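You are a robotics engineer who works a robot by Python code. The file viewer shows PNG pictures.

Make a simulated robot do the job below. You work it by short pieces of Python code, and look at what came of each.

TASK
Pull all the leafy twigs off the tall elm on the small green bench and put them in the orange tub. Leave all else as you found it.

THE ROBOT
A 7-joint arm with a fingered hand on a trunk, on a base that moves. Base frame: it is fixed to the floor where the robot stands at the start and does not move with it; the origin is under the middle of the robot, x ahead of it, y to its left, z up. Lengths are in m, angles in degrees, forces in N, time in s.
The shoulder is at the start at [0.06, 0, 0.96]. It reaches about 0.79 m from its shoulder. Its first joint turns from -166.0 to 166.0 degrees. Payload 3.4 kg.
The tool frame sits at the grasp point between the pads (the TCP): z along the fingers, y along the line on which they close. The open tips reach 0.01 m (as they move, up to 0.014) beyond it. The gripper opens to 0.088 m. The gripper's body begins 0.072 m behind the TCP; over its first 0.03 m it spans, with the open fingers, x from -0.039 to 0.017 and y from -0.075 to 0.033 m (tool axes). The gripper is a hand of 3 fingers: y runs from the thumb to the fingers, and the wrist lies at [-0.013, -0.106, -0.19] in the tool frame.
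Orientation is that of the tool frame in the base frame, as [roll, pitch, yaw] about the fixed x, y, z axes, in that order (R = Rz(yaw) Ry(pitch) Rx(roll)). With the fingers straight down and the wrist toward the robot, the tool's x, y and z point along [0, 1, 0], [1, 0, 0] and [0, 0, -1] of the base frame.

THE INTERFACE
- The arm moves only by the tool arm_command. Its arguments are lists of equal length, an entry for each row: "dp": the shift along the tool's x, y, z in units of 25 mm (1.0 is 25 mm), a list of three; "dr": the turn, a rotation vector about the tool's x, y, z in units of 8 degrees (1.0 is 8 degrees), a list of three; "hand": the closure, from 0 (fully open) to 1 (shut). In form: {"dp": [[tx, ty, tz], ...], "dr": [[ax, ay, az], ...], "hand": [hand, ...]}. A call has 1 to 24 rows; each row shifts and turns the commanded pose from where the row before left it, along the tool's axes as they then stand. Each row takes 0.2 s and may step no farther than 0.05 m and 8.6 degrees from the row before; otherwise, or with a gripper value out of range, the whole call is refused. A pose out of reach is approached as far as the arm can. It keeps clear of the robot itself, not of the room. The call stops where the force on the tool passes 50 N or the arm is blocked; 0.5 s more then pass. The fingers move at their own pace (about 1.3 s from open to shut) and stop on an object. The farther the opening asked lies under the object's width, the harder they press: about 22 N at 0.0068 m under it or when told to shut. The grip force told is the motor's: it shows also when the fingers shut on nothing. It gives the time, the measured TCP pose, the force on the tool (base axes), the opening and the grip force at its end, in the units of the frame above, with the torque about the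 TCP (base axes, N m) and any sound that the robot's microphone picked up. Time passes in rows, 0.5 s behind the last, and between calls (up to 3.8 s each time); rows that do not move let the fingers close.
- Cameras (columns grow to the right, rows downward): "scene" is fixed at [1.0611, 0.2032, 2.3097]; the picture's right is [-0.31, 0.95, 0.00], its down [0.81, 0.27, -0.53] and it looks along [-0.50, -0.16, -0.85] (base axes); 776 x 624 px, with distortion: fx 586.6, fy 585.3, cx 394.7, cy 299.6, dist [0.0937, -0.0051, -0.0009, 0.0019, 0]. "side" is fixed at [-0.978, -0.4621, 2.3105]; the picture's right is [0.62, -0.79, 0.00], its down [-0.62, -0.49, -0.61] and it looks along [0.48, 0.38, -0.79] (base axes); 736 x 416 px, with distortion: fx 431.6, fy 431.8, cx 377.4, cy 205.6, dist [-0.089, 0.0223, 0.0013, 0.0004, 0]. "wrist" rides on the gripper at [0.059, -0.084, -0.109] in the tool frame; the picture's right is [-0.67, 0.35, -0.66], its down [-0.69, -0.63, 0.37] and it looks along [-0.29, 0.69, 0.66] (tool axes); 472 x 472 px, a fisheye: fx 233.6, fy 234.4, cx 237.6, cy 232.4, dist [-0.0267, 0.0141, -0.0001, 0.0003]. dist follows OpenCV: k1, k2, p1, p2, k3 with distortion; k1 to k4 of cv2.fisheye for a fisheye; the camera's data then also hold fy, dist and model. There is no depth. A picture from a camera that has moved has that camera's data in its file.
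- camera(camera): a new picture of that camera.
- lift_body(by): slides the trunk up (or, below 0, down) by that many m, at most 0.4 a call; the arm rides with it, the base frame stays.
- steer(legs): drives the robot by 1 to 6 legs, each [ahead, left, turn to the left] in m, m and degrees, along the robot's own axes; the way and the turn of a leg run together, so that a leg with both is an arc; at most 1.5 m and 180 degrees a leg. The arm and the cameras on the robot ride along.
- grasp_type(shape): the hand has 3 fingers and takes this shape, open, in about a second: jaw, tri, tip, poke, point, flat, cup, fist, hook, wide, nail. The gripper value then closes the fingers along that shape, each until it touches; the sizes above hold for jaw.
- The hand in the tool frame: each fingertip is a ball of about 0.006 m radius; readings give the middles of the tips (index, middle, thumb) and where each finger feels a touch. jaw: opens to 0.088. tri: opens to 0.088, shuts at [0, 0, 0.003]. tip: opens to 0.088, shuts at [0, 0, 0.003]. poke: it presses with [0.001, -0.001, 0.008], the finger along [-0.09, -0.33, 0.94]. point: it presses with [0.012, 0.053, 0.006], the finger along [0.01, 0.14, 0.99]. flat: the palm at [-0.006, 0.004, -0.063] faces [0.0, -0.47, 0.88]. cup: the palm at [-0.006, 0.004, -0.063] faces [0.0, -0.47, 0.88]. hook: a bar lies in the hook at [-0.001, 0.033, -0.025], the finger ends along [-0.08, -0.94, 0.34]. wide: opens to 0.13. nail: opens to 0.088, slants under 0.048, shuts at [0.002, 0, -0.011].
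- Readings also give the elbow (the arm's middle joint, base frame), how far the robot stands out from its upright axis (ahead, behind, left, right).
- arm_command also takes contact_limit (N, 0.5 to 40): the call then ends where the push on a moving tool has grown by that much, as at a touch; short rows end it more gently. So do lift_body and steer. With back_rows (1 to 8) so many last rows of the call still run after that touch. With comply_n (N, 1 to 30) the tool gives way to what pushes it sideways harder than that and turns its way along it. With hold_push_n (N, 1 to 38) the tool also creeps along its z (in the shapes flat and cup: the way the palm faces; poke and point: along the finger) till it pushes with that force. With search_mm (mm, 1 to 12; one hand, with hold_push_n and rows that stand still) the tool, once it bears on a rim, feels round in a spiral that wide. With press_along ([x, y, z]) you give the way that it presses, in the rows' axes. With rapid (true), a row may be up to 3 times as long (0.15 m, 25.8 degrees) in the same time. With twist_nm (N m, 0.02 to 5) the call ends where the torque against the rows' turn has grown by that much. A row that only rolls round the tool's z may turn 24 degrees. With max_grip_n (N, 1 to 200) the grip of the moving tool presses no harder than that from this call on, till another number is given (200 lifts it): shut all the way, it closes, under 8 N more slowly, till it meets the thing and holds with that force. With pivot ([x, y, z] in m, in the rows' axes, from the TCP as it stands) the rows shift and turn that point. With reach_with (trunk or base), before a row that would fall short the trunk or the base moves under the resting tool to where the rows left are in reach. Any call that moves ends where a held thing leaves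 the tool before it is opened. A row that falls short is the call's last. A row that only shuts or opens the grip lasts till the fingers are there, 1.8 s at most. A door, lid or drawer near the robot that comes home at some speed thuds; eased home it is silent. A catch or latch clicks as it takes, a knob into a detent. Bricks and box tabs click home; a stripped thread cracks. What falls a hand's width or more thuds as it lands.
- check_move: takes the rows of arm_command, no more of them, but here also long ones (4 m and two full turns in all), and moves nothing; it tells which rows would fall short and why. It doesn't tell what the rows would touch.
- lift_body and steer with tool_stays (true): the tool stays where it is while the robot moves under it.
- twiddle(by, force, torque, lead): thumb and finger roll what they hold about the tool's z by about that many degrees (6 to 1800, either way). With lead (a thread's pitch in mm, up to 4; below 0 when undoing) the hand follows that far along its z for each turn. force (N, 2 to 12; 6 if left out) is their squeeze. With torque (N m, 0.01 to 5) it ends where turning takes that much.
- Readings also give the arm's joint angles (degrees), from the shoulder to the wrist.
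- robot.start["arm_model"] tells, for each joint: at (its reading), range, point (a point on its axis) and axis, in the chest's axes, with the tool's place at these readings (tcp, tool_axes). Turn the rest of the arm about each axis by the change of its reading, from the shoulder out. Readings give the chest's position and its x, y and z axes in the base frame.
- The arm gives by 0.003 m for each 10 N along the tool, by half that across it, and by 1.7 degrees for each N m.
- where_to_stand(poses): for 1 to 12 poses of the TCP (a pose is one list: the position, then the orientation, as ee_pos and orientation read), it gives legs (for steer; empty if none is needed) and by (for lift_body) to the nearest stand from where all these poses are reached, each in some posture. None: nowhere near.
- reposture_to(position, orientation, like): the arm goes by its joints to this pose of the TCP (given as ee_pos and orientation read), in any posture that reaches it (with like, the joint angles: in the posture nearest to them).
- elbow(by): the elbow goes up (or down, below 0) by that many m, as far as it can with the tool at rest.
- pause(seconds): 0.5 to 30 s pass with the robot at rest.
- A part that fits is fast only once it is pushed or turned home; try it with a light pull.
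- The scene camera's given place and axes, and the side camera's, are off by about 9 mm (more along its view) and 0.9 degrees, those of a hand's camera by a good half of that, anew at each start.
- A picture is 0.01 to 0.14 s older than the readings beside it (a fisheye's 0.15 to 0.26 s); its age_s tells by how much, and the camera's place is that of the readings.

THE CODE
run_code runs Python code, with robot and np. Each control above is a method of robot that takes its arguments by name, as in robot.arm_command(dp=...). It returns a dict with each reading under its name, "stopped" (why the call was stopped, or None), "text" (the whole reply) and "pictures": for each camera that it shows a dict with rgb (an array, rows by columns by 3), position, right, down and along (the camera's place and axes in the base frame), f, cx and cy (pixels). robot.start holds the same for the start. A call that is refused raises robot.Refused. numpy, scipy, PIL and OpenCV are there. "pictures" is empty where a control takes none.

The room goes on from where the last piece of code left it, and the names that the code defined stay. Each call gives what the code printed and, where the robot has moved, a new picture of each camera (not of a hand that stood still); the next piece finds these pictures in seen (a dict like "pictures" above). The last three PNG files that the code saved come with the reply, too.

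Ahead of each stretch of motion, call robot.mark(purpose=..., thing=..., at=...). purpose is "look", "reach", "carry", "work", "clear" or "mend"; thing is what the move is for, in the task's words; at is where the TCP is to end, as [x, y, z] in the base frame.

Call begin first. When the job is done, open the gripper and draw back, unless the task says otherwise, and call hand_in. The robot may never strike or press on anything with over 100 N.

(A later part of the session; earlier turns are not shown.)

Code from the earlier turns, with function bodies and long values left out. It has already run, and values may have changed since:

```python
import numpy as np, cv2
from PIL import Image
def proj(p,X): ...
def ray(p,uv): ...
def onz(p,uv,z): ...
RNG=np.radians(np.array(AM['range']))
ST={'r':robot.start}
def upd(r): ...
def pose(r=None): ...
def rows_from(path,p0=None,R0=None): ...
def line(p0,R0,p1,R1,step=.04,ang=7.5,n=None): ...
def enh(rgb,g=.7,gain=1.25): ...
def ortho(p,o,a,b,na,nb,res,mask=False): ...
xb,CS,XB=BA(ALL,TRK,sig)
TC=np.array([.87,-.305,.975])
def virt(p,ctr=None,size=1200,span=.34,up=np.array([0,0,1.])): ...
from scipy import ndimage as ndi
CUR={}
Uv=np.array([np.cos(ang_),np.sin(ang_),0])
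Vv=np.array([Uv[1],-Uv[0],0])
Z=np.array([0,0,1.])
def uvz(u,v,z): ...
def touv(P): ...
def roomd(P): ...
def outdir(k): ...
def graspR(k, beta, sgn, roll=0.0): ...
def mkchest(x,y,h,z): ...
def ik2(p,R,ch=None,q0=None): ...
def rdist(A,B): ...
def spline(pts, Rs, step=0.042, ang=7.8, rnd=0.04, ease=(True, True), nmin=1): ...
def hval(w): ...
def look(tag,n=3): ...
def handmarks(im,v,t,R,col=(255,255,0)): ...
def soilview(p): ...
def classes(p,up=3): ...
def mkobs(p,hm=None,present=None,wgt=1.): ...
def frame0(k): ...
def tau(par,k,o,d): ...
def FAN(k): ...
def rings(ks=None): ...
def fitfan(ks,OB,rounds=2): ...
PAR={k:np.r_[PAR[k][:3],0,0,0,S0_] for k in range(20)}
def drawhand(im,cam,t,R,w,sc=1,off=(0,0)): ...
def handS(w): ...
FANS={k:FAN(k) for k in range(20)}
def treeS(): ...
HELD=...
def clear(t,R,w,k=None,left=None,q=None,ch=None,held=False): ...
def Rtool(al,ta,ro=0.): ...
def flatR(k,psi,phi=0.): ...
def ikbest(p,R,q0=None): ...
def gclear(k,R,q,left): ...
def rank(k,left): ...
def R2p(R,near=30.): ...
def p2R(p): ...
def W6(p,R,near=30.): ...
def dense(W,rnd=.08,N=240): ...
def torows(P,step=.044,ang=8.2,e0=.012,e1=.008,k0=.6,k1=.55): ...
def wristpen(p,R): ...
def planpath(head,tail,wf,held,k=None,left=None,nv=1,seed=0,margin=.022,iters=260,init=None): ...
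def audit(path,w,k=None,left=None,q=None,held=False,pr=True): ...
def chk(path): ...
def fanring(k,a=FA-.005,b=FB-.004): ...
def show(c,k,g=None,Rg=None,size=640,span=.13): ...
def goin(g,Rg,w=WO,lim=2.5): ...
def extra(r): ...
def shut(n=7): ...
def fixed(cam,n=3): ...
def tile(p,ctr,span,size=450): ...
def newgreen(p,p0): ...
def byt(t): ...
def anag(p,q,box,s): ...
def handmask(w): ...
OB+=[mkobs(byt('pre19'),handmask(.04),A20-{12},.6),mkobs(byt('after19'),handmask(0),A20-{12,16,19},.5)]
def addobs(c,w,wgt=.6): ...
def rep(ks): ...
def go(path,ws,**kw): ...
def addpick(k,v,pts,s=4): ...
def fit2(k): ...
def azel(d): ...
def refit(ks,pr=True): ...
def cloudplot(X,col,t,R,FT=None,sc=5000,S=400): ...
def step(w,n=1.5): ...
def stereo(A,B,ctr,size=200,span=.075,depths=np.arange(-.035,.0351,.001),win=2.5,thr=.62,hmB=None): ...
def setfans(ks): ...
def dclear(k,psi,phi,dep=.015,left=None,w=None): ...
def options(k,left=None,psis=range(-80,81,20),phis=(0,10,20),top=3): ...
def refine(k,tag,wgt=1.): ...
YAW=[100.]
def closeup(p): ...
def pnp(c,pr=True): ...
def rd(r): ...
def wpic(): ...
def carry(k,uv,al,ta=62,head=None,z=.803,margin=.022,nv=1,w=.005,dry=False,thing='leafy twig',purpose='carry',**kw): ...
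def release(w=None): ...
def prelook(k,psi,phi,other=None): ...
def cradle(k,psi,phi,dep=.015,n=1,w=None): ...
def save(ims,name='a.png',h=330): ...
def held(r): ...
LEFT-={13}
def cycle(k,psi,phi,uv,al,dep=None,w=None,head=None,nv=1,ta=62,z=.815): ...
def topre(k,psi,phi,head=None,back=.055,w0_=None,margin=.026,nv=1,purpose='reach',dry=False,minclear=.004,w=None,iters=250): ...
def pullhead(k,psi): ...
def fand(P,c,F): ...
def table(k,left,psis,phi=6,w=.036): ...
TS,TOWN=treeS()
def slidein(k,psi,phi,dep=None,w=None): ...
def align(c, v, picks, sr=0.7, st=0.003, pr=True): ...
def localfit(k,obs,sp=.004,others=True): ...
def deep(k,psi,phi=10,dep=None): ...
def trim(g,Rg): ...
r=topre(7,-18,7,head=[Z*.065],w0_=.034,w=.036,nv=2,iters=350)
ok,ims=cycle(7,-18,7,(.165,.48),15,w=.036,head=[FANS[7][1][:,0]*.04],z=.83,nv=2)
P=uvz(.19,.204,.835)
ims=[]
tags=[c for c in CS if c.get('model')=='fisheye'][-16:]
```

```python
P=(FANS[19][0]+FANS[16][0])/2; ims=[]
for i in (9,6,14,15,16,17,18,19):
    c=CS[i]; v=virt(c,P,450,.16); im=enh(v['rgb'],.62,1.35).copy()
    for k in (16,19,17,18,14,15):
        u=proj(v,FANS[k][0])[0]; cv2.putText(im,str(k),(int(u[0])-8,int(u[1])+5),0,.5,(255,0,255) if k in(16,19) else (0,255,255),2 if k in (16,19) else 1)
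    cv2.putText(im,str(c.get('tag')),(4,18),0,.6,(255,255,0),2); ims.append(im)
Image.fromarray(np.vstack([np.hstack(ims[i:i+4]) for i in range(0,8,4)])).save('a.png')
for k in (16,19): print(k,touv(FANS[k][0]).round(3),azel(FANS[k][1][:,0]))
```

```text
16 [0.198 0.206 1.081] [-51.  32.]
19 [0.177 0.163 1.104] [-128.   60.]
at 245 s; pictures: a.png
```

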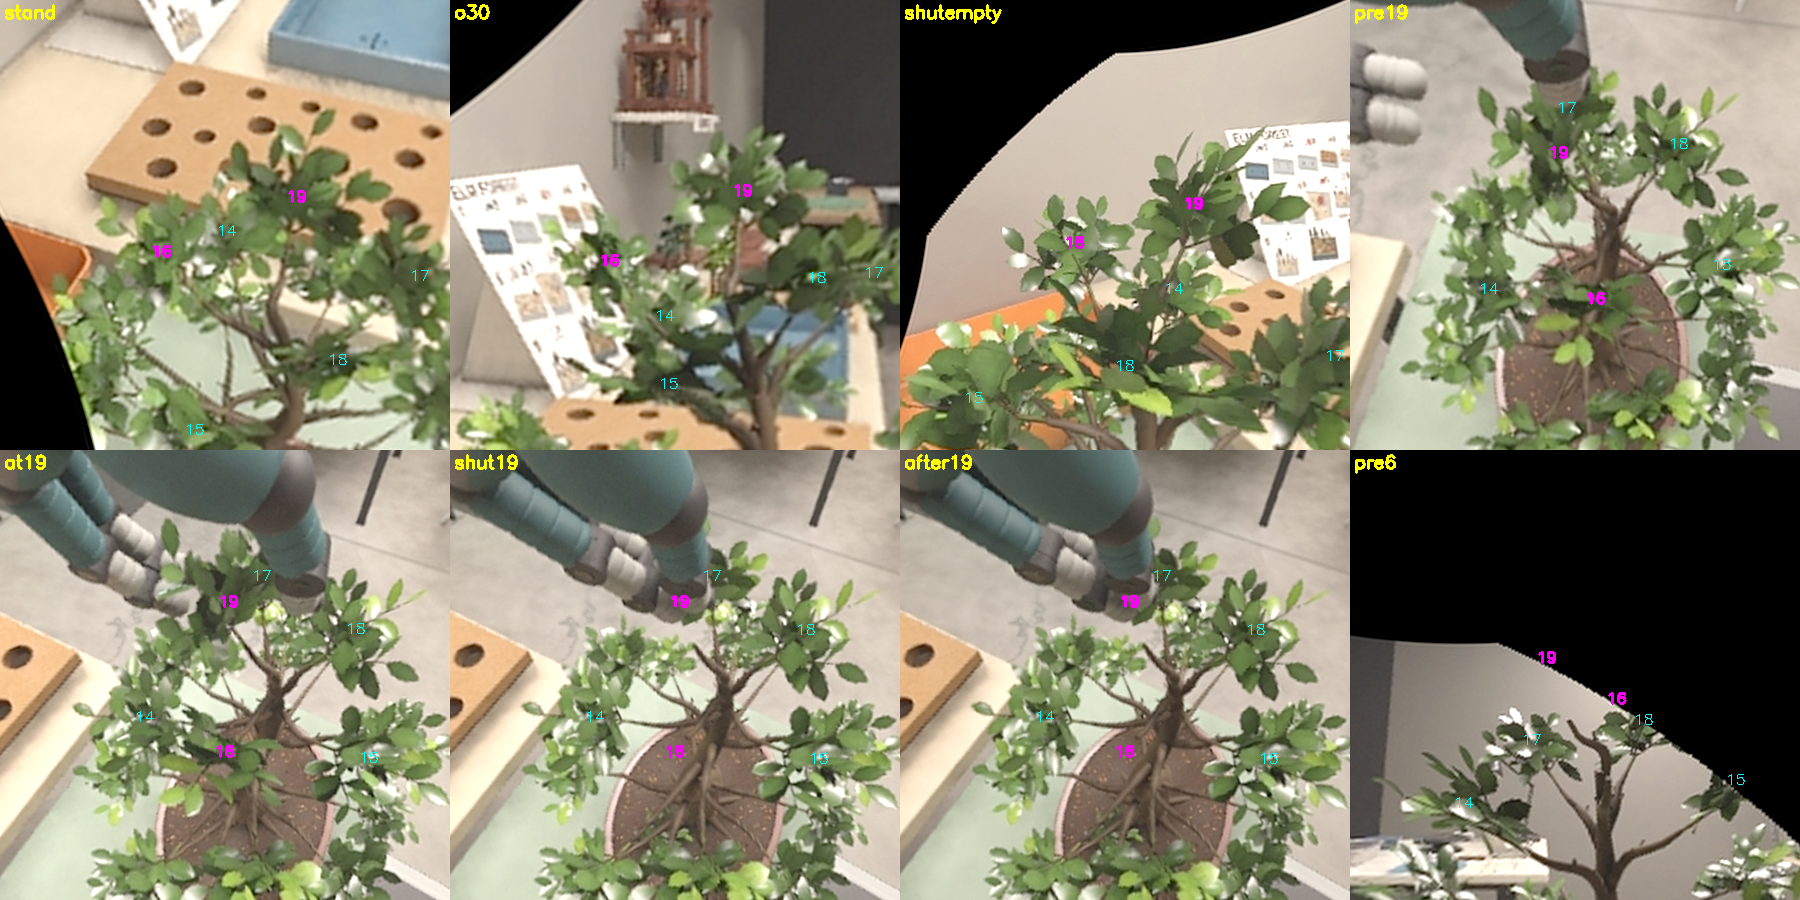

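```python
def gidx(a,s=1.0):
    a=cv2.GaussianBlur(a.astype(np.float32),(0,0),s); return (2*a[...,1]-a[...,0]-a[...,2])/(a.sum(2)/3+25), (a[...,1]-a[...,2])/(a.sum(2)/3+25)
cur=look('rel7',3)
ims=[]
for i in list(range(16,len(CS))):
    c=CS[i]; g,gb=gidx(c['rgb']); m=(g>.17)&(gb>.13)&(c['rgb'][...,1].astype(int)>=c['rgb'][...,0].astype(int)-2); lab,n=ndi.label(m); out=[]
    for j in range(1,n+1):
        yy,xx=np.nonzero(lab==j)
        if len(yy)<4: continue
        uv=np.array([xx.mean(),yy.mean()]); o,d=ray(c,uv)
        # skip rays through tree/bench volume
        S=o+np.linspace(.02,.8,80)[:,None]*d; Q=touv(S)
        if ((Q[:,0]>-.0)&(Q[:,0]<.35)&(Q[:,1]>-.02)&(Q[:,1]<.6)&(Q[:,2]>.75)&(Q[:,2]<.80)).any() or (np.linalg.norm(S-TC,axis=1)<.15).any(): continue
        X=onz(c,uv,.01) if d[2]<-.05 else None
        out.append((uv.round().astype(int).tolist(),len(yy),None if X is None else touv(X)[:2].round(2).tolist()))
    print(i,c['tag'],out)
```

```text
16 at19 [([342, 23], 118, [-4.24, 1.03]), ([361, 22], 11, [-6.01, 1.23]), ([380, 34], 4, [-8.68, 1.11]), ([345, 43], 127, [-3.93, 0.64]), ([383, 41], 12, [-8.7, 0.84]), ([390, 60], 138, [-8.79, 0.13]), ([342, 75], 88, [-3.16, 0.12]), ([422, 140], 5, [-17.2, -5.73]), ([255, 415], 500, [0.48, -2.57])]
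17 shut19 [([352, 24], 41, [-4.97, 1.1]), ([361, 23], 11, [-6.0, 1.21]), ([338, 26], 66, [-3.92, 0.96]), ([347, 44], 130, [-3.96, 0.61]), ([384, 43], 15, [-8.78, 0.79]), ([391, 62], 137, [-8.75, 0.07]), ([343, 77], 93, [-3.17, 0.1]), ([254, 416], 500, [0.5, -2.56])]
18 after19 [([352, 24], 40, [-5.01, 1.11]), ([362, 24], 14, [-6.01, 1.2]), ([338, 26], 67, [-3.9, 0.95]), ([347, 44], 127, [-3.98, 0.62]), ([384, 43], 14, [-8.74, 0.78]), ([391, 62], 136, [-8.75, 0.08]), ([343, 77], 95, [-3.17, 0.1]), ([254, 416], 498, [0.5, -2.56])]
19 pre6 []
20 at6 []
21 after6 []
22 pre1 []
23 at1 []
24 shut1 []
25 after1 []
26 pre4 [([376, 419], 61, [-5.51, -0.56]), ([405, 424], 113, [-7.98, -0.05])]
27 at4 [([414, 400], 4, [-4.97, 0.34]), ([385, 414], 60, [-5.65, -0.35]), ([417, 417], 64, [-7.86, 0.39]), ([396, 436], 21, [-14.22, -0.79])]
28 pre9 [([418, 391], 155, [-5.65, 0.16]), ([386, 391], 75, [-4.25, -0.34]), ([416, 415], 92, [-11.19, -0.43])]
29 pre13 [([322, 444], 24, [-4.24, 0.98]), ([267, 454], 75, [-3.88, 0.04]), ([319, 454], 17, [-5.08, 1.0]), ([301, 459], 102, [-4.99, 0.61]), ([323, 461], 36, [-6.21, 1.17])]
30 after13 [([319, 454], 105, [-5.33, 0.8]), ([340, 454], 61, [-6.25, 1.38]), ([340, 467], 6, [-9.28, 1.74])]
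31 pre14 [([461, 173], 8, [-2.92, 0.69]), ([457, 194], 7, [-2.91, 0.42]), ([470, 199], 22, [-3.56, 0.44]), ([453, 230], 115, [-3.21, -0.05]), ([46, 404], 16, [1.92, -2.51]), ([344, 439], 13, [-6.98, -10.65])]
32 pre8 [([17, 172], 56, [0.56, -2.32]), ([11, 186], 367, [0.44, -2.59]), ([311, 458], 19, [-5.09, 1.03]), ([286, 466], 69, [-6.35, 0.61])]
33 pre11 [([465, 241], 87, [-3.88, -0.11]), ([300, 386], 9, [-6.55, -9.61]), ([319, 389], 5, [-12.34, -15.62]), ([306, 392], 7, [-10.63, -14.97])]
34 pre18 []
35 pre15 [([23, 87], 11, [2.37, -3.44]), ([45, 93], 16, [1.85, -2.45]), ([22, 207], 480, [0.47, -2.58])]
36 pre10 []
37 pre2 []
38 pre17 [([465, 133], 281, [0.47, -2.29])]
39 pre3 []
40 pre0 []
41 after0 [([437, 201], 39, [0.76, -0.09])]
42 pre5 []
43 pre7 []
44 rel7 [([354, 461], 5, [1.92, -2.56])]
at 245 s; pictures: none, as the robot has not moved
```

```python
ims=[cv2.resize(enh(CS[i]['rgb'],.65,1.3),None,fx=2,fy=2,interpolation=cv2.INTER_CUBIC) for i in (16,17)]
Image.fromarray(np.hstack(ims)).save('a.png')
ims=[cv2.resize(enh(CS[i]['rgb'],.65,1.3),None,fx=2,fy=2,interpolation=cv2.INTER_CUBIC) for i in (19,22)]
Image.fromarray(np.hstack(ims)).save('b.png')
```

```text
at 245 s; pictures: a.png, b.png
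```

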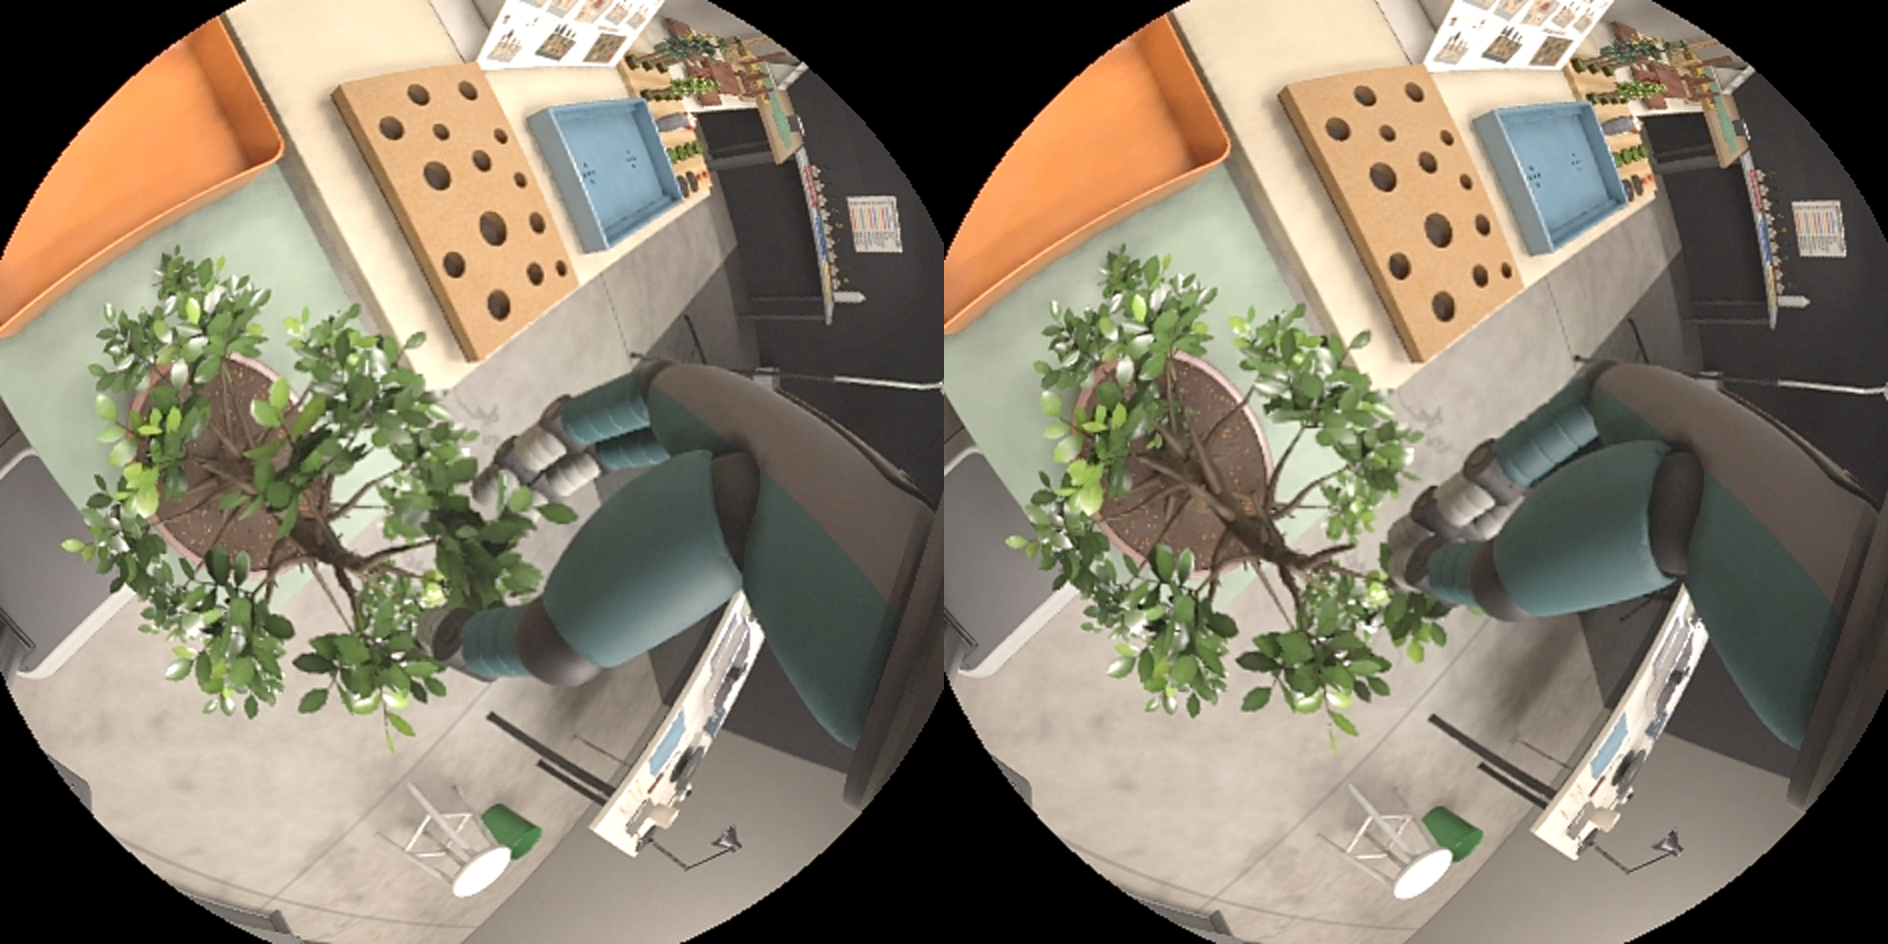

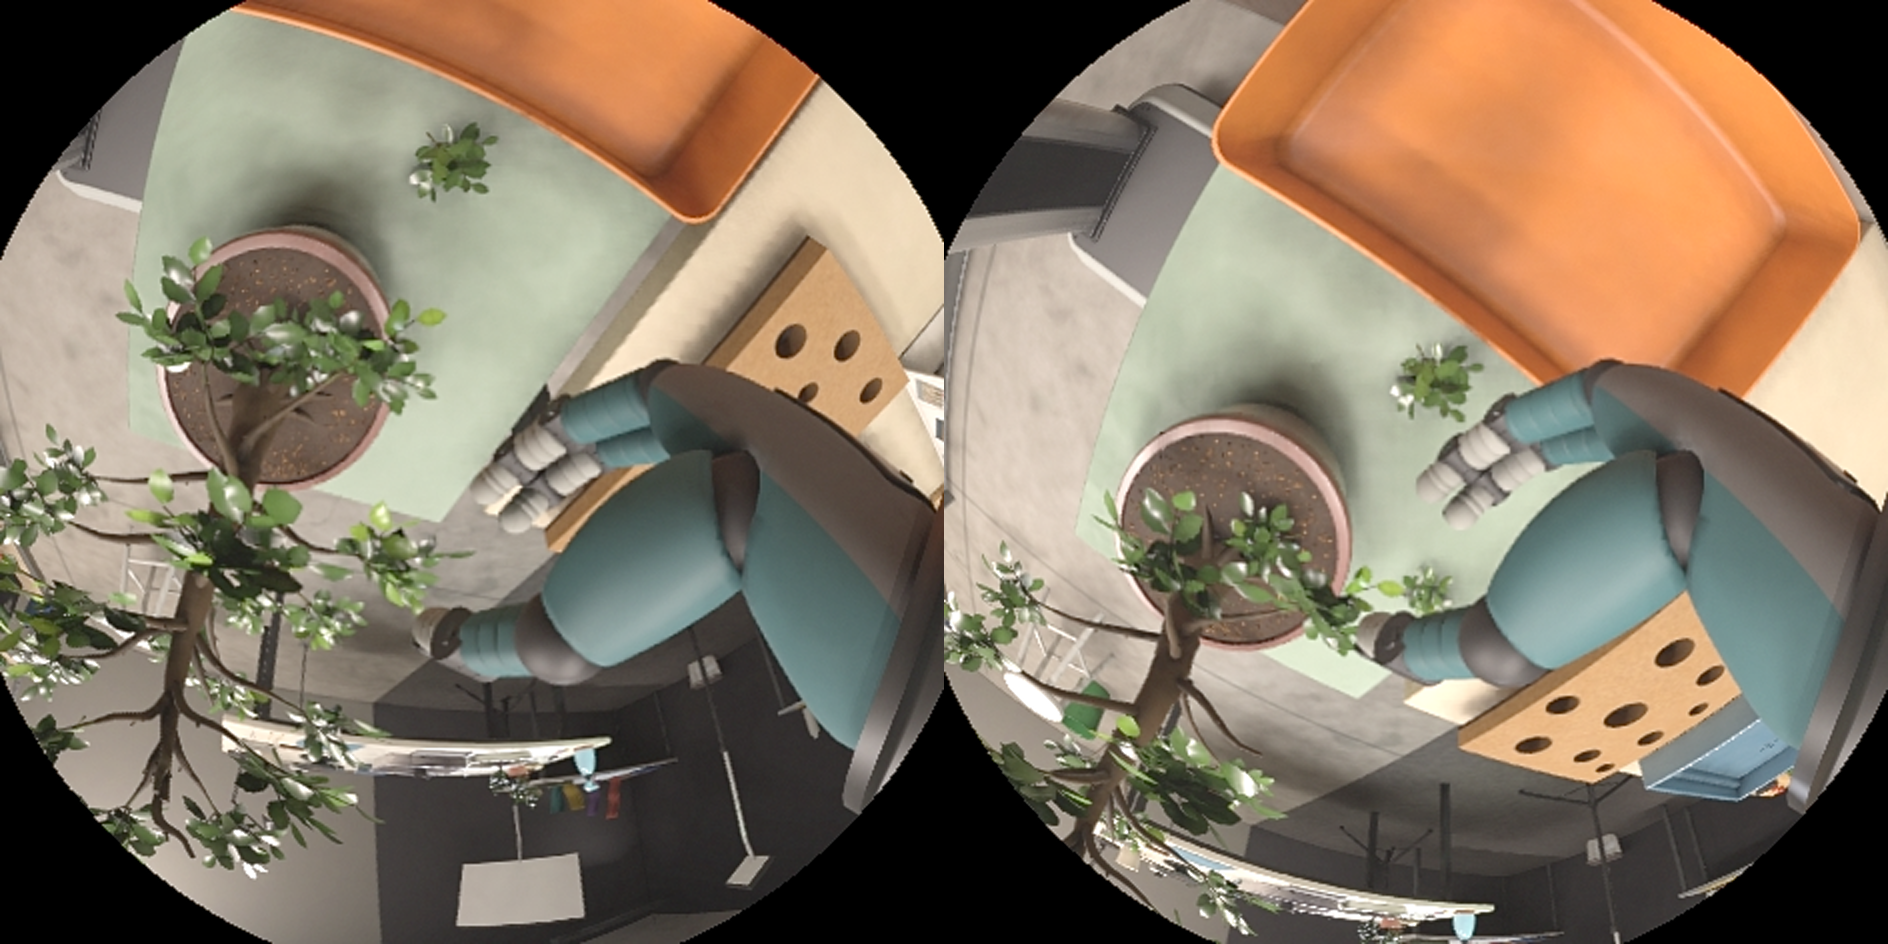

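```python
def benchortho(c,z=.771,u0=-.02,v0=.12,n=(300,300),res=.001,sc=2):
    im=ortho(c,uvz(u0,v0,z),Uv,Vv,n[0]*sc,n[1]*sc,res/sc); im=enh(im,.65,1.3).copy()
    for u in np.arange(0,.3,.05):
        for v in np.arange(.15,.42,.05):
            cv2.drawMarker(im,(int((u-u0)/res*sc),int((v-v0)/res*sc)),(255,0,255),cv2.MARKER_CROSS,6)
    for u in np.arange(0,.3,.05): cv2.putText(im,'%.2f'%u,(int((u-u0)/res*sc)-15,im.shape[0]-5),0,.45,(255,0,255))
    for v in np.arange(.15,.42,.05): cv2.putText(im,'%.2f'%v,(2,int((v-v0)/res*sc)),0,.45,(255,0,255))
    cv2.putText(im,str(c.get('tag')),(4,18),0,.6,(255,255,0),2); return im
sc=fixed('scene',4)
ims=[benchortho(c) for c in (sc,byt('pre14'),byt('pre11'),byt('pre17'),byt('pre3'),byt('pre7'))]
Image.fromarray(np.vstack([np.hstack(ims[:3]),np.hstack(ims[3:])])).save('a.png')
print(np.degrees(RNG).round().tolist(), HELD, TS.shape)
```

```text
[[-164.0, 164.0], [-84.0, 118.0], [-147.0, 147.0], [2.0, 147.0], [-164.0, 164.0], [-115.0, 115.0], [-172.0, 172.0]] [[ 0.      0.     -0.009   0.012 ]
 [ 0.0199  0.     -0.009   0.012 ]
 [ 0.0141  0.      0.0051  0.012 ]
 [ 0.      0.      0.0109  0.012 ]
 [-0.0141  0.      0.0051  0.012 ]
 [-0.0199  0.     -0.009   0.012 ]
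 [-0.0141  0.     -0.0231  0.012 ]
 [-0.      0.     -0.029   0.012 ]
 [ 0.0141  0.     -0.0231  0.012 ]] (343, 4)
at 245 s; pictures: a.png
```

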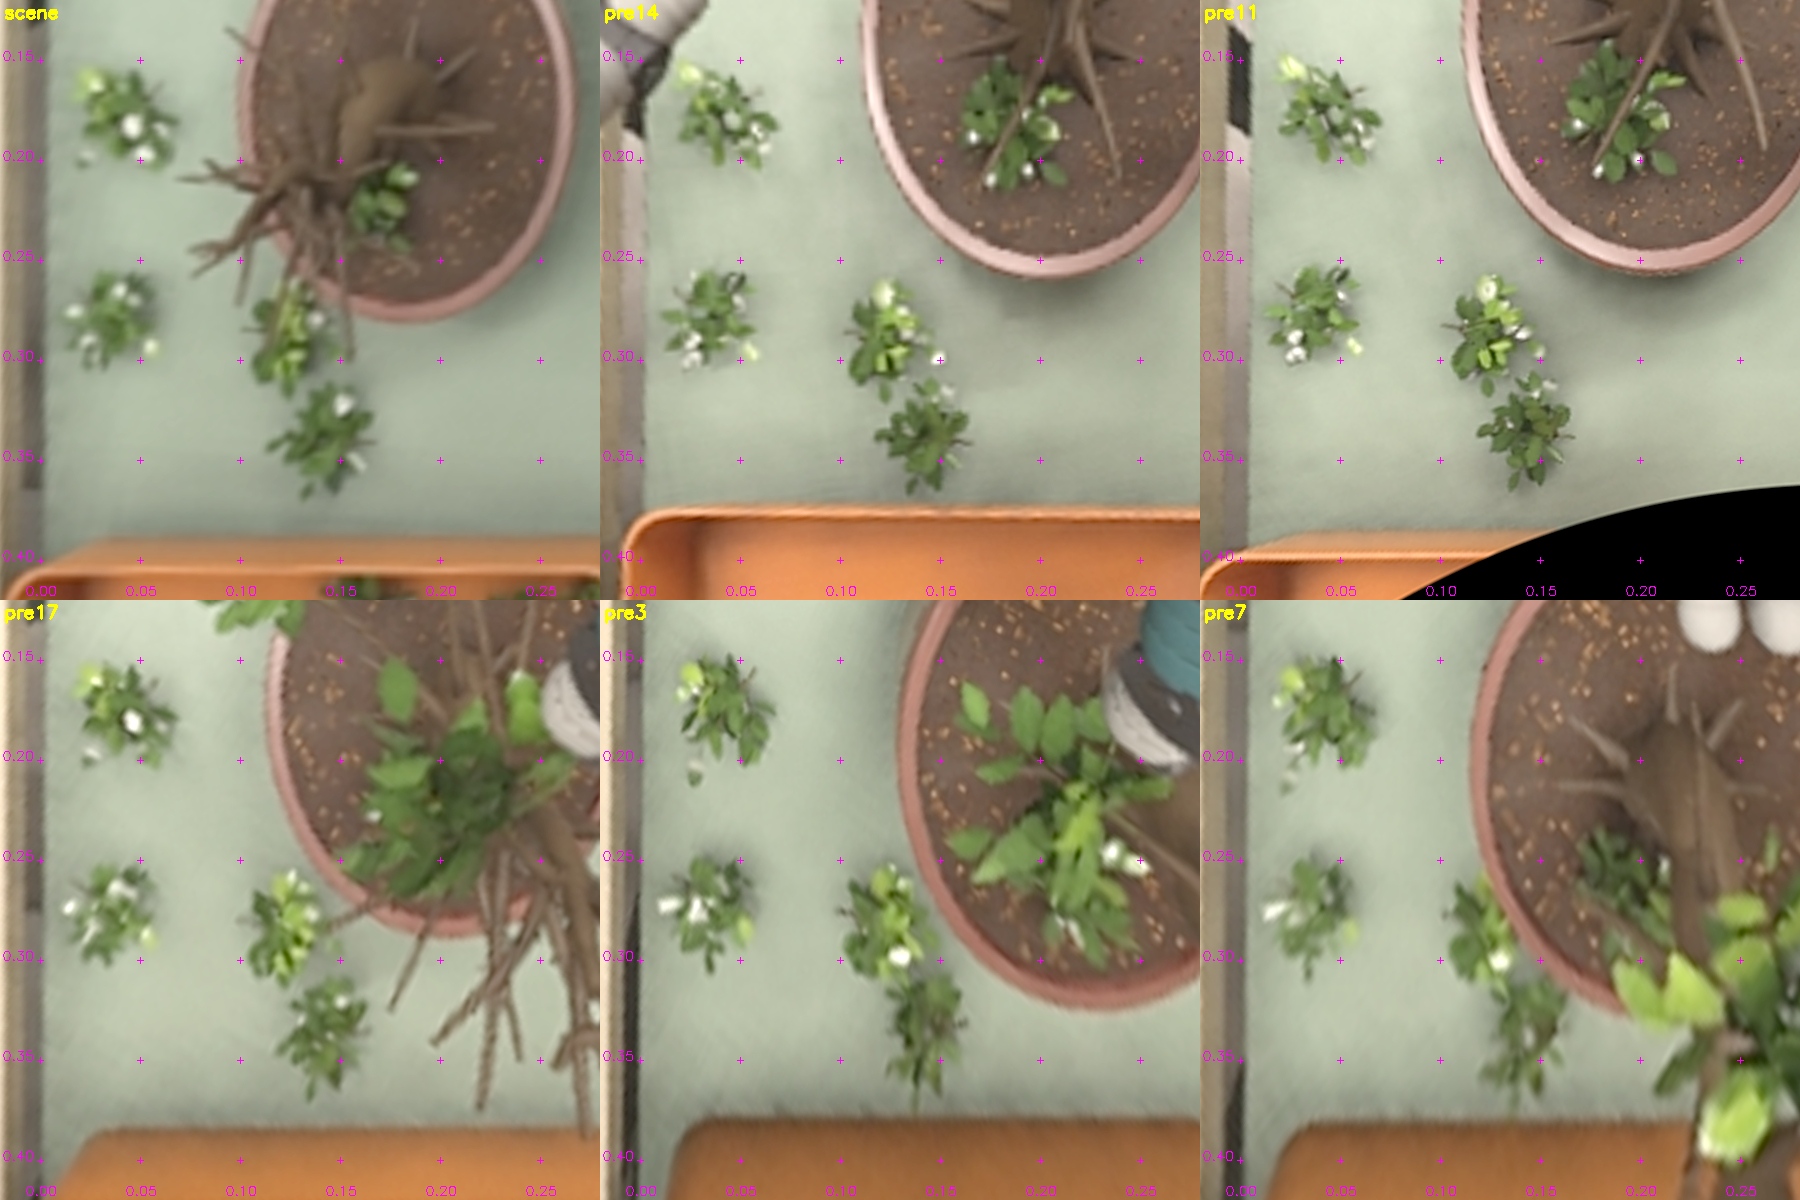

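```python
TS0,TOWN0=TS.copy(),TOWN.copy()
keep=np.ones(len(TS),bool)
for k in range(20):
    keep&=~((TOWN==k)&(np.linalg.norm(TS[:,:3]-CUR[k][-1],axis=1)<.024))
TS,TOWN=TS0[keep].copy(),np.full(keep.sum(),-5); TS[:,2]-=.002; print(len(TS))
FANS0=dict(FANS)
def lying(u,v,ang,z=.771):
    d=-(np.cos(np.radians(ang))*Uv+np.sin(np.radians(ang))*Vv); h=np.cross(Z,d); return uvz(u,v,z),np.c_[d,h,Z]
FANS[12]=lying(.142,.336,5); FANS[13]=lying(.124,.287,190); FANS[1]=lying(.036,.277,220); FANS[6]=lying(.043,.177,-42); FANS[16]=lying(.19,.204,-90,.835)
LEFT=set([12,13,1,6,16])
def downR(b,ta=90,ro=0):   # b: direction of thumb/wrist in bench frame (0=+u, 90=+v)
    return Rtool(32.9-b,ta,ro)
def scan(k,bs,w=.058,left=None,ta=90):
    for b in bs:
        R=downR(b,ta); g=FANS[k][0].copy(); g[2]=.772; g=g+R[:,0]*.0018; q=ikbest(g,R); q2=q and ikbest(g+Z*.07,R,q[0])
        cl=np.array([clear(g+Z*s,R,w,k,left,q[0] if q and s==0 else None) for s in (0,.02,.045,.07)]); H,nf=handS(w); P=H[:,:3]@R.T+g
        m=P[:,2]>.79; side=(roomd(P[m])-H[m,3]).min()
        print(k,'b',b,'wood/leaf',(cl.min(0)[:2]*1000).round(),'side %.0f'%(side*1000),'ik',q and (round(q[1]),np.degrees(q[0]).round().tolist()),q2 and round(q2[1]))
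scan(13,range(-30,121,15)); scan(12,range(-30,121,15))
print(ST['r']['fingertips'],ST['r']['grip_width'])
```

```text
343
13 b -30 wood/leaf [-36.  23.] side 15 ik None None
13 b -15 wood/leaf [-40.  19.] side 17 ik None None
13 b 0 wood/leaf [-18.  15.] side 20 ik None None
13 b 15 wood/leaf [2. 6.] side 21 ik None None
13 b 30 wood/leaf [15. -3.] side 21 ik (50, [-53.0, 63.0, -34.0, 97.0, -27.0, 10.0, 94.0]) 45
13 b 45 wood/leaf [27. -8.] side 21 ik (55, [-47.0, 63.0, -26.0, 90.0, -33.0, 25.0, 109.0]) 51
13 b 60 wood/leaf [ 31. -10.] side 21 ik (53, [-42.0, 65.0, -19.0, 82.0, -32.0, 40.0, 117.0]) 60
13 b 75 wood/leaf [29. -7.] side 12 ik (49, [-38.0, 69.0, -15.0, 71.0, -27.0, 54.0, 123.0]) 53
13 b 90 wood/leaf [24. -4.] side 3 ik (43, [-35.0, 74.0, -13.0, 59.0, -22.0, 66.0, 129.0]) 45
13 b 105 wood/leaf [20.  7.] side -1 ik (36, [-32.0, 81.0, -13.0, 45.0, -15.0, 79.0, 136.0]) 33
13 b 120 wood/leaf [19. 14.] side -1 ik (14, [-27.0, 96.0, -13.0, 16.0, -8.0, 98.0, 143.0]) 21
12 b -30 wood/leaf [-12.  29.] side 5 ik None None
12 b -15 wood/leaf [10. 32.] side 15 ik None None
12 b 0 wood/leaf [33. 17.] side 21 ik None None
12 b 15 wood/leaf [52.  7.] side 20 ik None None
12 b 30 wood/leaf [64. -5.] side 16 ik (52, [-57.0, 62.0, -29.0, 95.0, -35.0, 16.0, 105.0]) 46
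12 b 45 wood/leaf [ 59. -10.] side 10 ik (56, [-50.0, 62.0, -20.0, 88.0, -38.0, 32.0, 116.0]) 54
12 b 60 wood/leaf [ 53. -10.] side 5 ik (50, [-45.0, 65.0, -14.0, 79.0, -34.0, 46.0, 122.0]) 55
12 b 75 wood/leaf [ 48. -10.] side 2 ik (45, [-42.0, 70.0, -11.0, 68.0, -28.0, 59.0, 127.0]) 48
12 b 90 wood/leaf [46. -9.] side 2 ik (39, [-39.0, 76.0, -10.0, 56.0, -22.0, 71.0, 133.0]) 40
12 b 105 wood/leaf [48. -6.] side 3 ik (31, [-36.0, 83.0, -10.0, 40.0, -15.0, 84.0, 140.0]) 29
12 b 120 wood/leaf [47.  3.] side 7 ik None None
[[0.0048, 0.0225, 0.0036], [-0.0088, 0.0236, 0.0027], [0.0, -0.0224, 0.0035]] 0.0317
at 245 s; pictures: none, as the robot has not moved
```

```python
ZB=.762
def gpose(k,b,z=None):
    R=downR(b); g=FANS[k][0].copy(); g[2]=ZB+.0102 if z is None else z; return g+R[:,0]*.0018,R
def planabove(k,b,w,h=.04,head=None,nv=1,margin=.018):
    g,Rg=gpose(k,b); t,R=pose(); w0=W6(t,R,YAW[0]); wg=W6(g,Rg,32.9-b)
    hd=[w0]+[w0+np.r_[x,0,0,0] for x in (head or [])]
    P,c=planpath(hd,[wg+np.r_[0,0,h+.05,0,0,0],wg+np.r_[0,0,h,0,0,0]],lambda s:w,False,margin=margin,iters=120,nv=nv)
    path=torows(P,step=.04); o=audit(path,w); return path,o,g,Rg,wg[3]
path,o,g,Rg,yw=planabove(12,17,.056,head=[Z*.045])
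print(np.array([touv(p) for p,_ in path]).round(3)); print(o[0].T.round(3))
dp,dr=rows_from(path+line(*path[-1],g,Rg,step=.02)); print(robot.check_move(dp=dp,dr=dr,hand=[.4]*len(dp))['text'][:600])
```

```text
rows 8 clear wood/leaf/room [0.054 0.028 0.019] at [7 7 3] ikerr 0.0001 jump 14 margin 42 [-66.  59. -43. 104.  35.   7.  27.]
[[0.167 0.481 0.85 ]
 [0.163 0.467 0.873]
 [0.153 0.429 0.876]
 [0.145 0.391 0.872]
 [0.142 0.353 0.864]
 [0.141 0.338 0.839]
 [0.141 0.338 0.822]
 [0.141 0.338 0.812]]
[[0.1   0.1   0.1   0.1   0.079 0.057 0.054 0.054]
 [0.1   0.1   0.1   0.083 0.075 0.054 0.038 0.028]
 [0.03  0.041 0.025 0.019 0.025 0.026 0.025 0.024]]
every row is in reach
fingertips at the last pose, as now bent (base frame): [[0.906, -0.493, 0.769], [0.902, -0.48, 0.769], [0.949, -0.476, 0.769]]
at 245 s; pictures: scene, wrist, side
```

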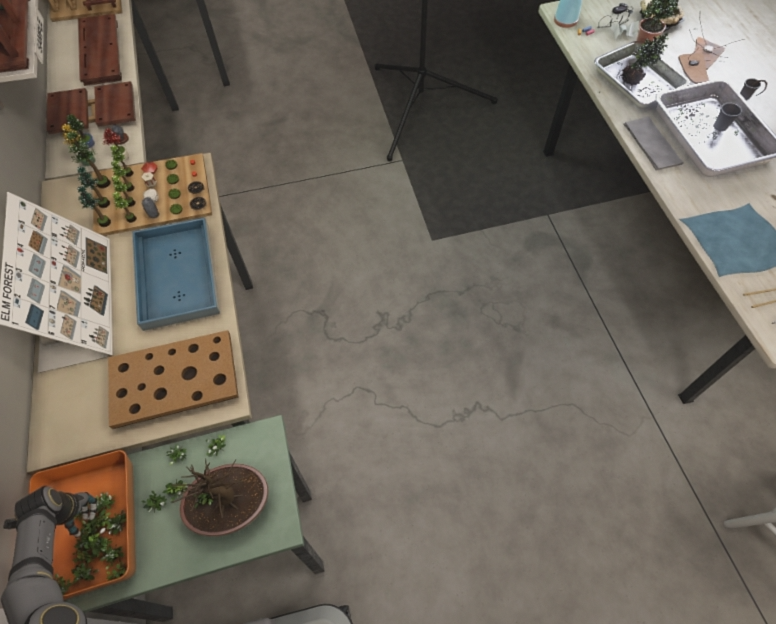

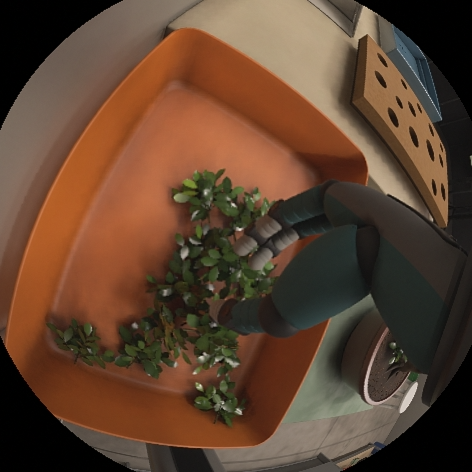

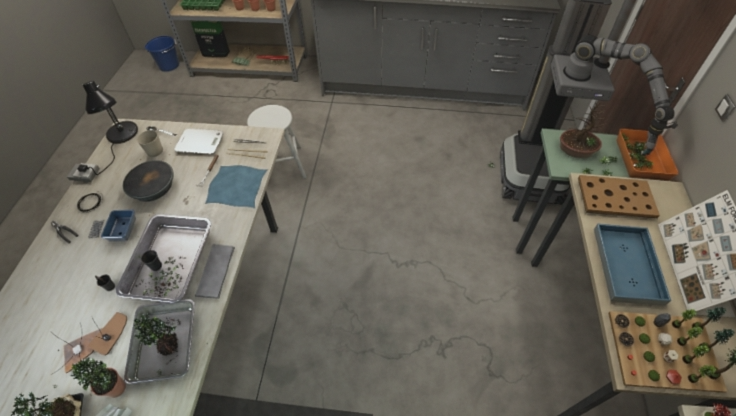

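```python
robot.mark(purpose='mend',thing='fallen leafy twig',at=g.tolist())
r=go(path,[.034]+[.056]*(len(path)-1),max_grip_n=20); YAW[0]=yw
print(r['fingertips'])
def lyinglook(k,tag,z=None,span=.1,g=None,Rg=None,w=.056):
    c=look(tag,2); C=FANS[k][0].copy(); 
    if z is not None: C[2]=z
    n=500; res=span/n; o=C-Uv*span/2-Vv*span/2
    im=enh(ortho(c,o,Uv,Vv,n,n,res),.65,1.3).copy()
    for i in range(-4,5):
        for j in range(-4,5): cv2.drawMarker(im,(int(n/2+i*.01/res),int(n/2+j*.01/res)),(255,0,255) if (i or j) else (255,0,0),cv2.MARKER_CROSS,5 if (i or j) else 15)
    if g is not None:
        for x,y in ((.005,w/2+.006),(-.009,w/2+.006),(0,-w/2-.006)):
            p=g+Rg@[x,y,0]-o; cv2.circle(im,(int(p@Uv/res),int(p@Vv/res)),int(.006/res),(0,255,255),1,cv2.LINE_AA)
    cv2.putText(im,'%s u%.3f v%.3f'%(tag,*touv(C)[:2]),(4,18),0,.6,(255,255,0),2); return im
Image.fromarray(lyinglook(12,'ab12',g=g,Rg=Rg)).save('a.png')
```

```text
go: t 247.1 None err mm [0.6 1.1 1.8] deg 0.2 w 0.0579 grip 0.1 q [-67.  59. -44. 104.  36.   7.  26.] [] {}
[[0.0052, 0.0335, 0.0026], [-0.0083, 0.0335, 0.0031], [0.0002, -0.0351, 0.0032]]
at 247 s; pictures: scene, wrist, side, a.png
```

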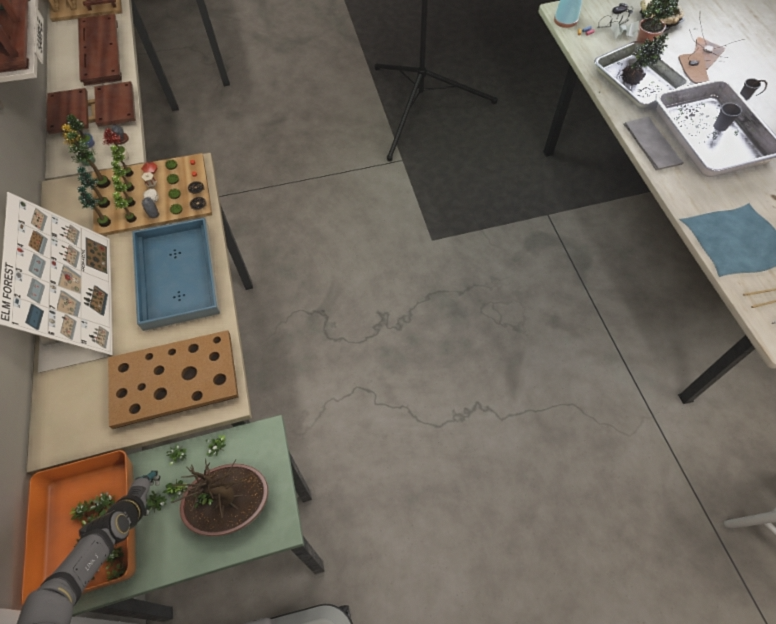

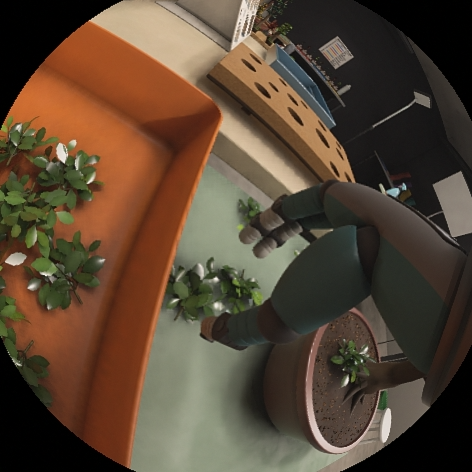

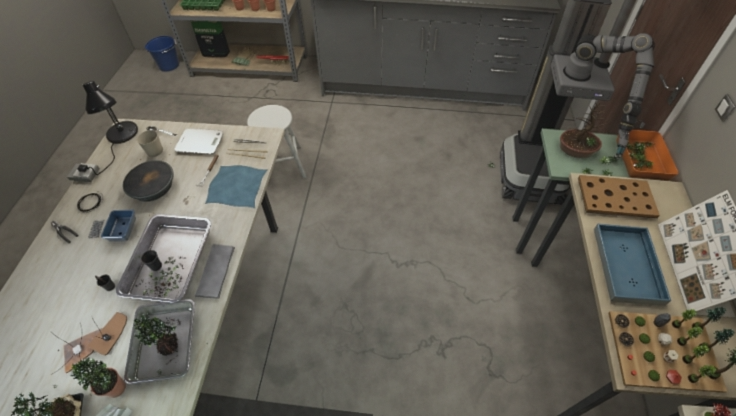

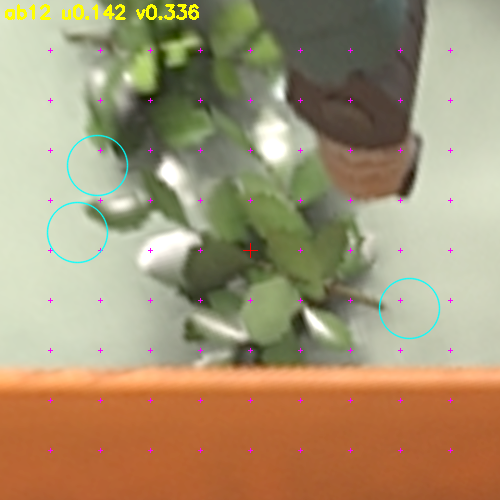

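```python
def descend(g,Rg,w,over=.004,lim=1.5,back=.001):
    t,R=pose(); h=t[2]-g[2]; e=g.copy(); path=[]
    for s in [x for x in (.026,.016,.009,.005,.002) if x<h-.004]+[-.001,-over]: path.append((g+Z*s,Rg))
    dp,dr=rows_from(path); dp.append((Rg.T@(Z*back)/.025).tolist()); dr.append([0,0,0])
    r=upd(robot.arm_command(dp=dp,dr=dr,hand=[hval(w)]*len(dp),contact_limit=lim,back_rows=1))
    print('descend t',r['t'],r['stopped'],'uvz',touv(pose()[0]).round(4),'F',r.get('force'),extra(r),r['fingertips']); return r
r=descend(g,Rg,.056); print(r['text'][:700])
Image.fromarray(closeup(wpic())).save('a.png')
```

```text
descend t 249.9 stopped in row 8: the force on the tool changed by as much as was asked; the commanded pose now lies on the row's line, as far along as the tool got uvz [0.1389 0.3391 0.7714] F None {'stopped in row 8': "the force on the tool changed by as much as was asked; the commanded pose now lies on the row's line, as far along as the tool got"} [[0.0052, 0.0335, 0.0026], [-0.0083, 0.0335, 0.0031], [0.0002, -0.0351, 0.0032]]
t: 249.9
ee_pos: [0.9255, -0.4848, 0.7714]
orientation: [-180.0, 0.0, -74.3]
wrist_force: [-0.2, 0.0, 0.0]
torque: [0.01, 0.02, 0.01]
grip_width: 0.0578
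grasp_force: 0.0
shape: jaw
fingertips: [[0.0052, 0.0335, 0.0026], [-0.0083, 0.0335, 0.0031], [0.0002, -0.0351, 0.0032]]
joint angles: [-63.2, 65.9, -39.3, 99.2, 37.9, 3.7, 27.6]
elbow: [1.2177, -0.3478, 1.1895]
joints allow a turn about the tool's z of: [90.0, -150.0]
trunk travel left (down, up): [-0.578, 0.012]
robot x, y, heading: [1.2748, -0.0679, -149.9]
stands out: [0.568, 0.263, 0.287, 0.271]
chest position: [1.2736, -0.0675, 1.1051]
chest axes: [[-0.8632, -0.5049, 0.0002], [0.5049, -0.8632, -0.0011], [0.0008, -0.0009, 1.0]]
stopped
at 250 s; pictures: scene, wrist, side, a.png
```

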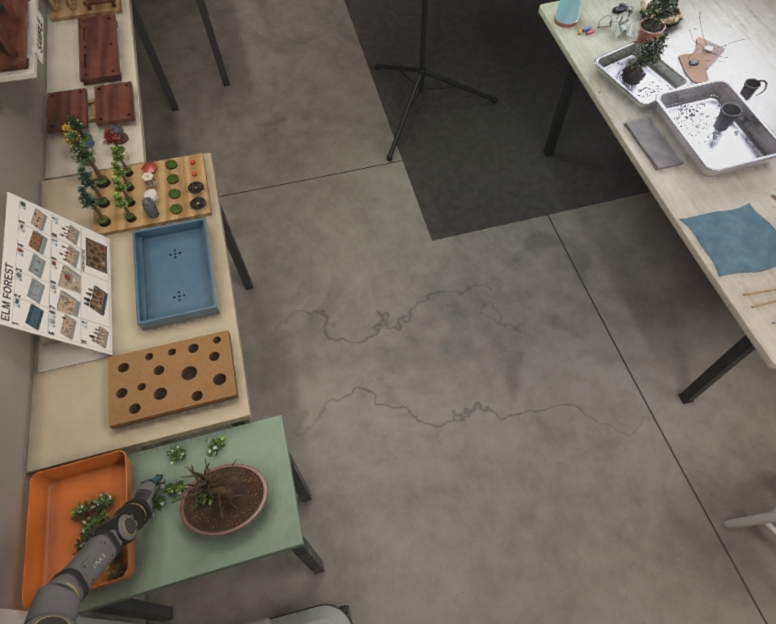

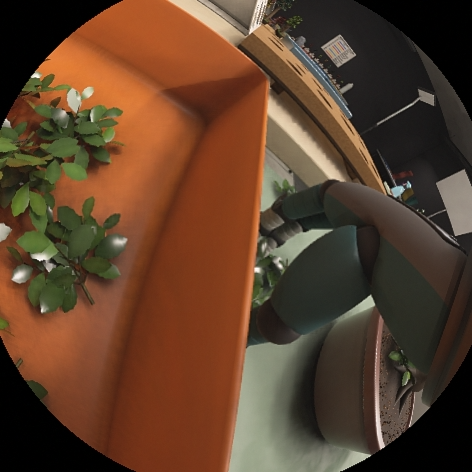

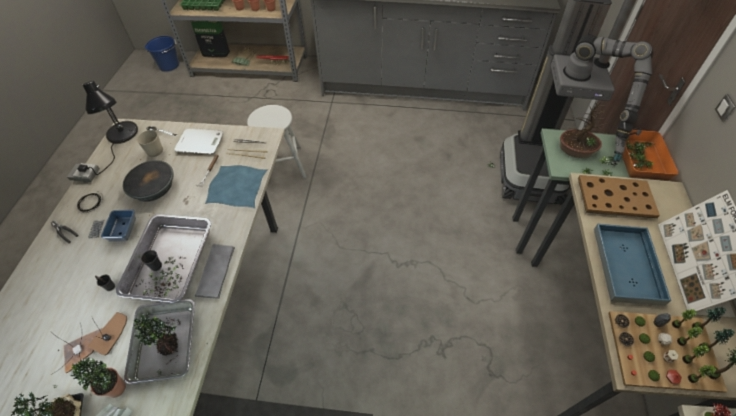

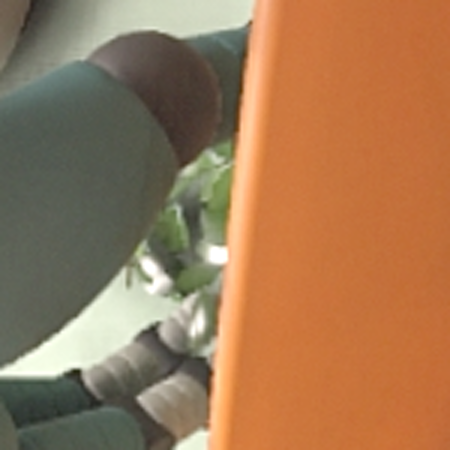

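```python
def softshut(n=1.5):
    r=upd(robot.arm_command(dp=[[0,0,0]],dr=[[0,0,0]],hand=[1.],max_grip_n=n)); rd(r)
    if r['grasp_force']<.4*n and not (r.get('touch') and r['touch'][2] and any(r['touch'][:2])): r=upd(robot.pause(seconds=.6)); rd(r)
    return r
r=softshut(1.5); Image.fromarray(closeup(wpic())).save('a.png')
```

```text
t 251.1 w 0.0399 grip 1.7 F [0.04, 0.08, 0.25] [22.0, 22.0, -30.0] {'touch': [[5.9, 17.8, 3.5], [-6.9, 19.2, 6.5], [1.0, -26.6, 6.4]]} None
at 251 s; pictures: scene, wrist, side, a.png
```

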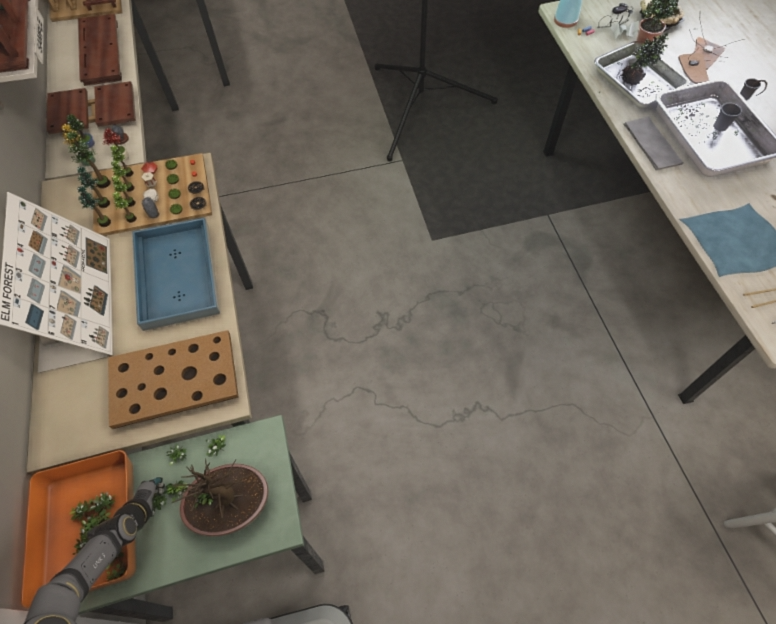

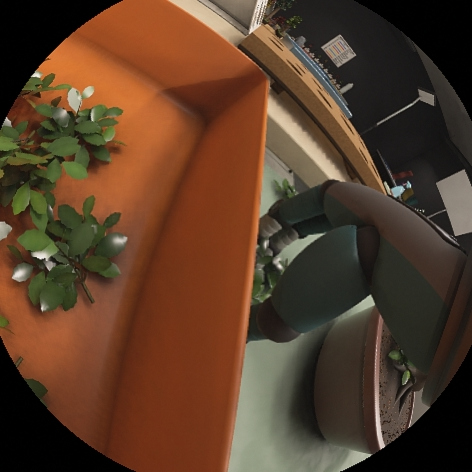

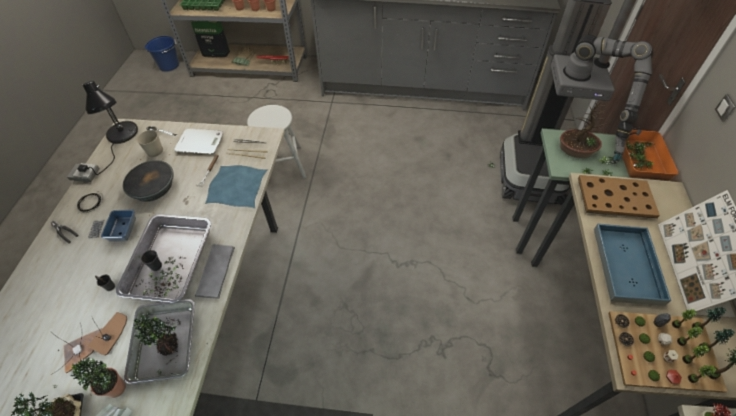

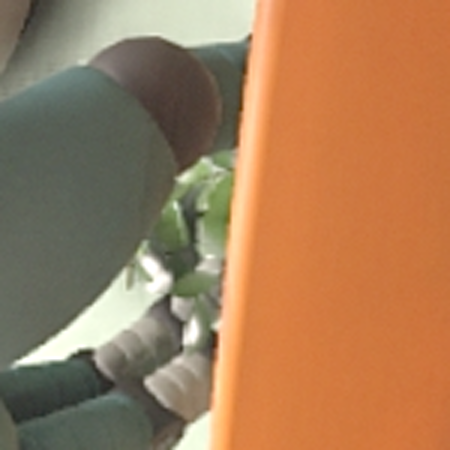

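```python
HELD0=HELD.copy()
HELD=np.array([[np.cos(a)*.02,np.sin(a)*.012,.002,.009] for a in np.arange(8)*np.pi/4])
def carry2(k,uv,b,z=.797,w=.04,up=.088,nv=1,dry=False,ta=90):
    t,R=pose(); w0=W6(t,R,YAW[0]); e=uvz(uv[0],uv[1],z); we=W6(e,downR(b,ta),32.9-b)
    P,c=planpath([w0,w0+np.r_[0,0,up,0,0,0]],[we+np.r_[0,0,.865-z,0,0,0],we],lambda s:w,True,k=k,margin=.018,iters=120,nv=nv)
    path=torows(P,step=.036,e0=.004); o=audit(path,w,k,held=True)
    if dry or o[1]>1e-3 or o[0][2:].min()<.002 or o[2]>28: print('NOT RUN',o[0].T.round(3)); return None
    robot.mark(purpose='mend',thing='fallen leafy twig',at=e.tolist())
    r=go(path,-1); YAW[0]=we[3]; return r
r=carry2(12,(.075,.47),17)
if held(r): LEFT.discard(12); r=release(.056)
```

```text
rows 13 clear wood/leaf/room [0.055 0.001 0.003] at [ 3  0 12] ikerr 0.0002 jump 10 margin 33 [-65.  85. -56.  57.  35.  36.  51.]
go: t 252.4 stopped in row 4: the held thing left the tool; the commanded pose is now the measured one err mm [-14.8 146.6 -11.4] deg 0.3 w 0.0178 grip 0.1 q [-64.  63. -40. 102.  37.   4.  27.] [] {'touch': [[0.0022, 0.0088, 0.0037], [-0.0068, 0.011, 0.0038], [-0.0003, -0.0189, 0.0081]], 'stopped in row 4': 'the held thing left the tool; the commanded pose is now the measured one'}
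at 252 s; pictures: scene, wrist, side
```

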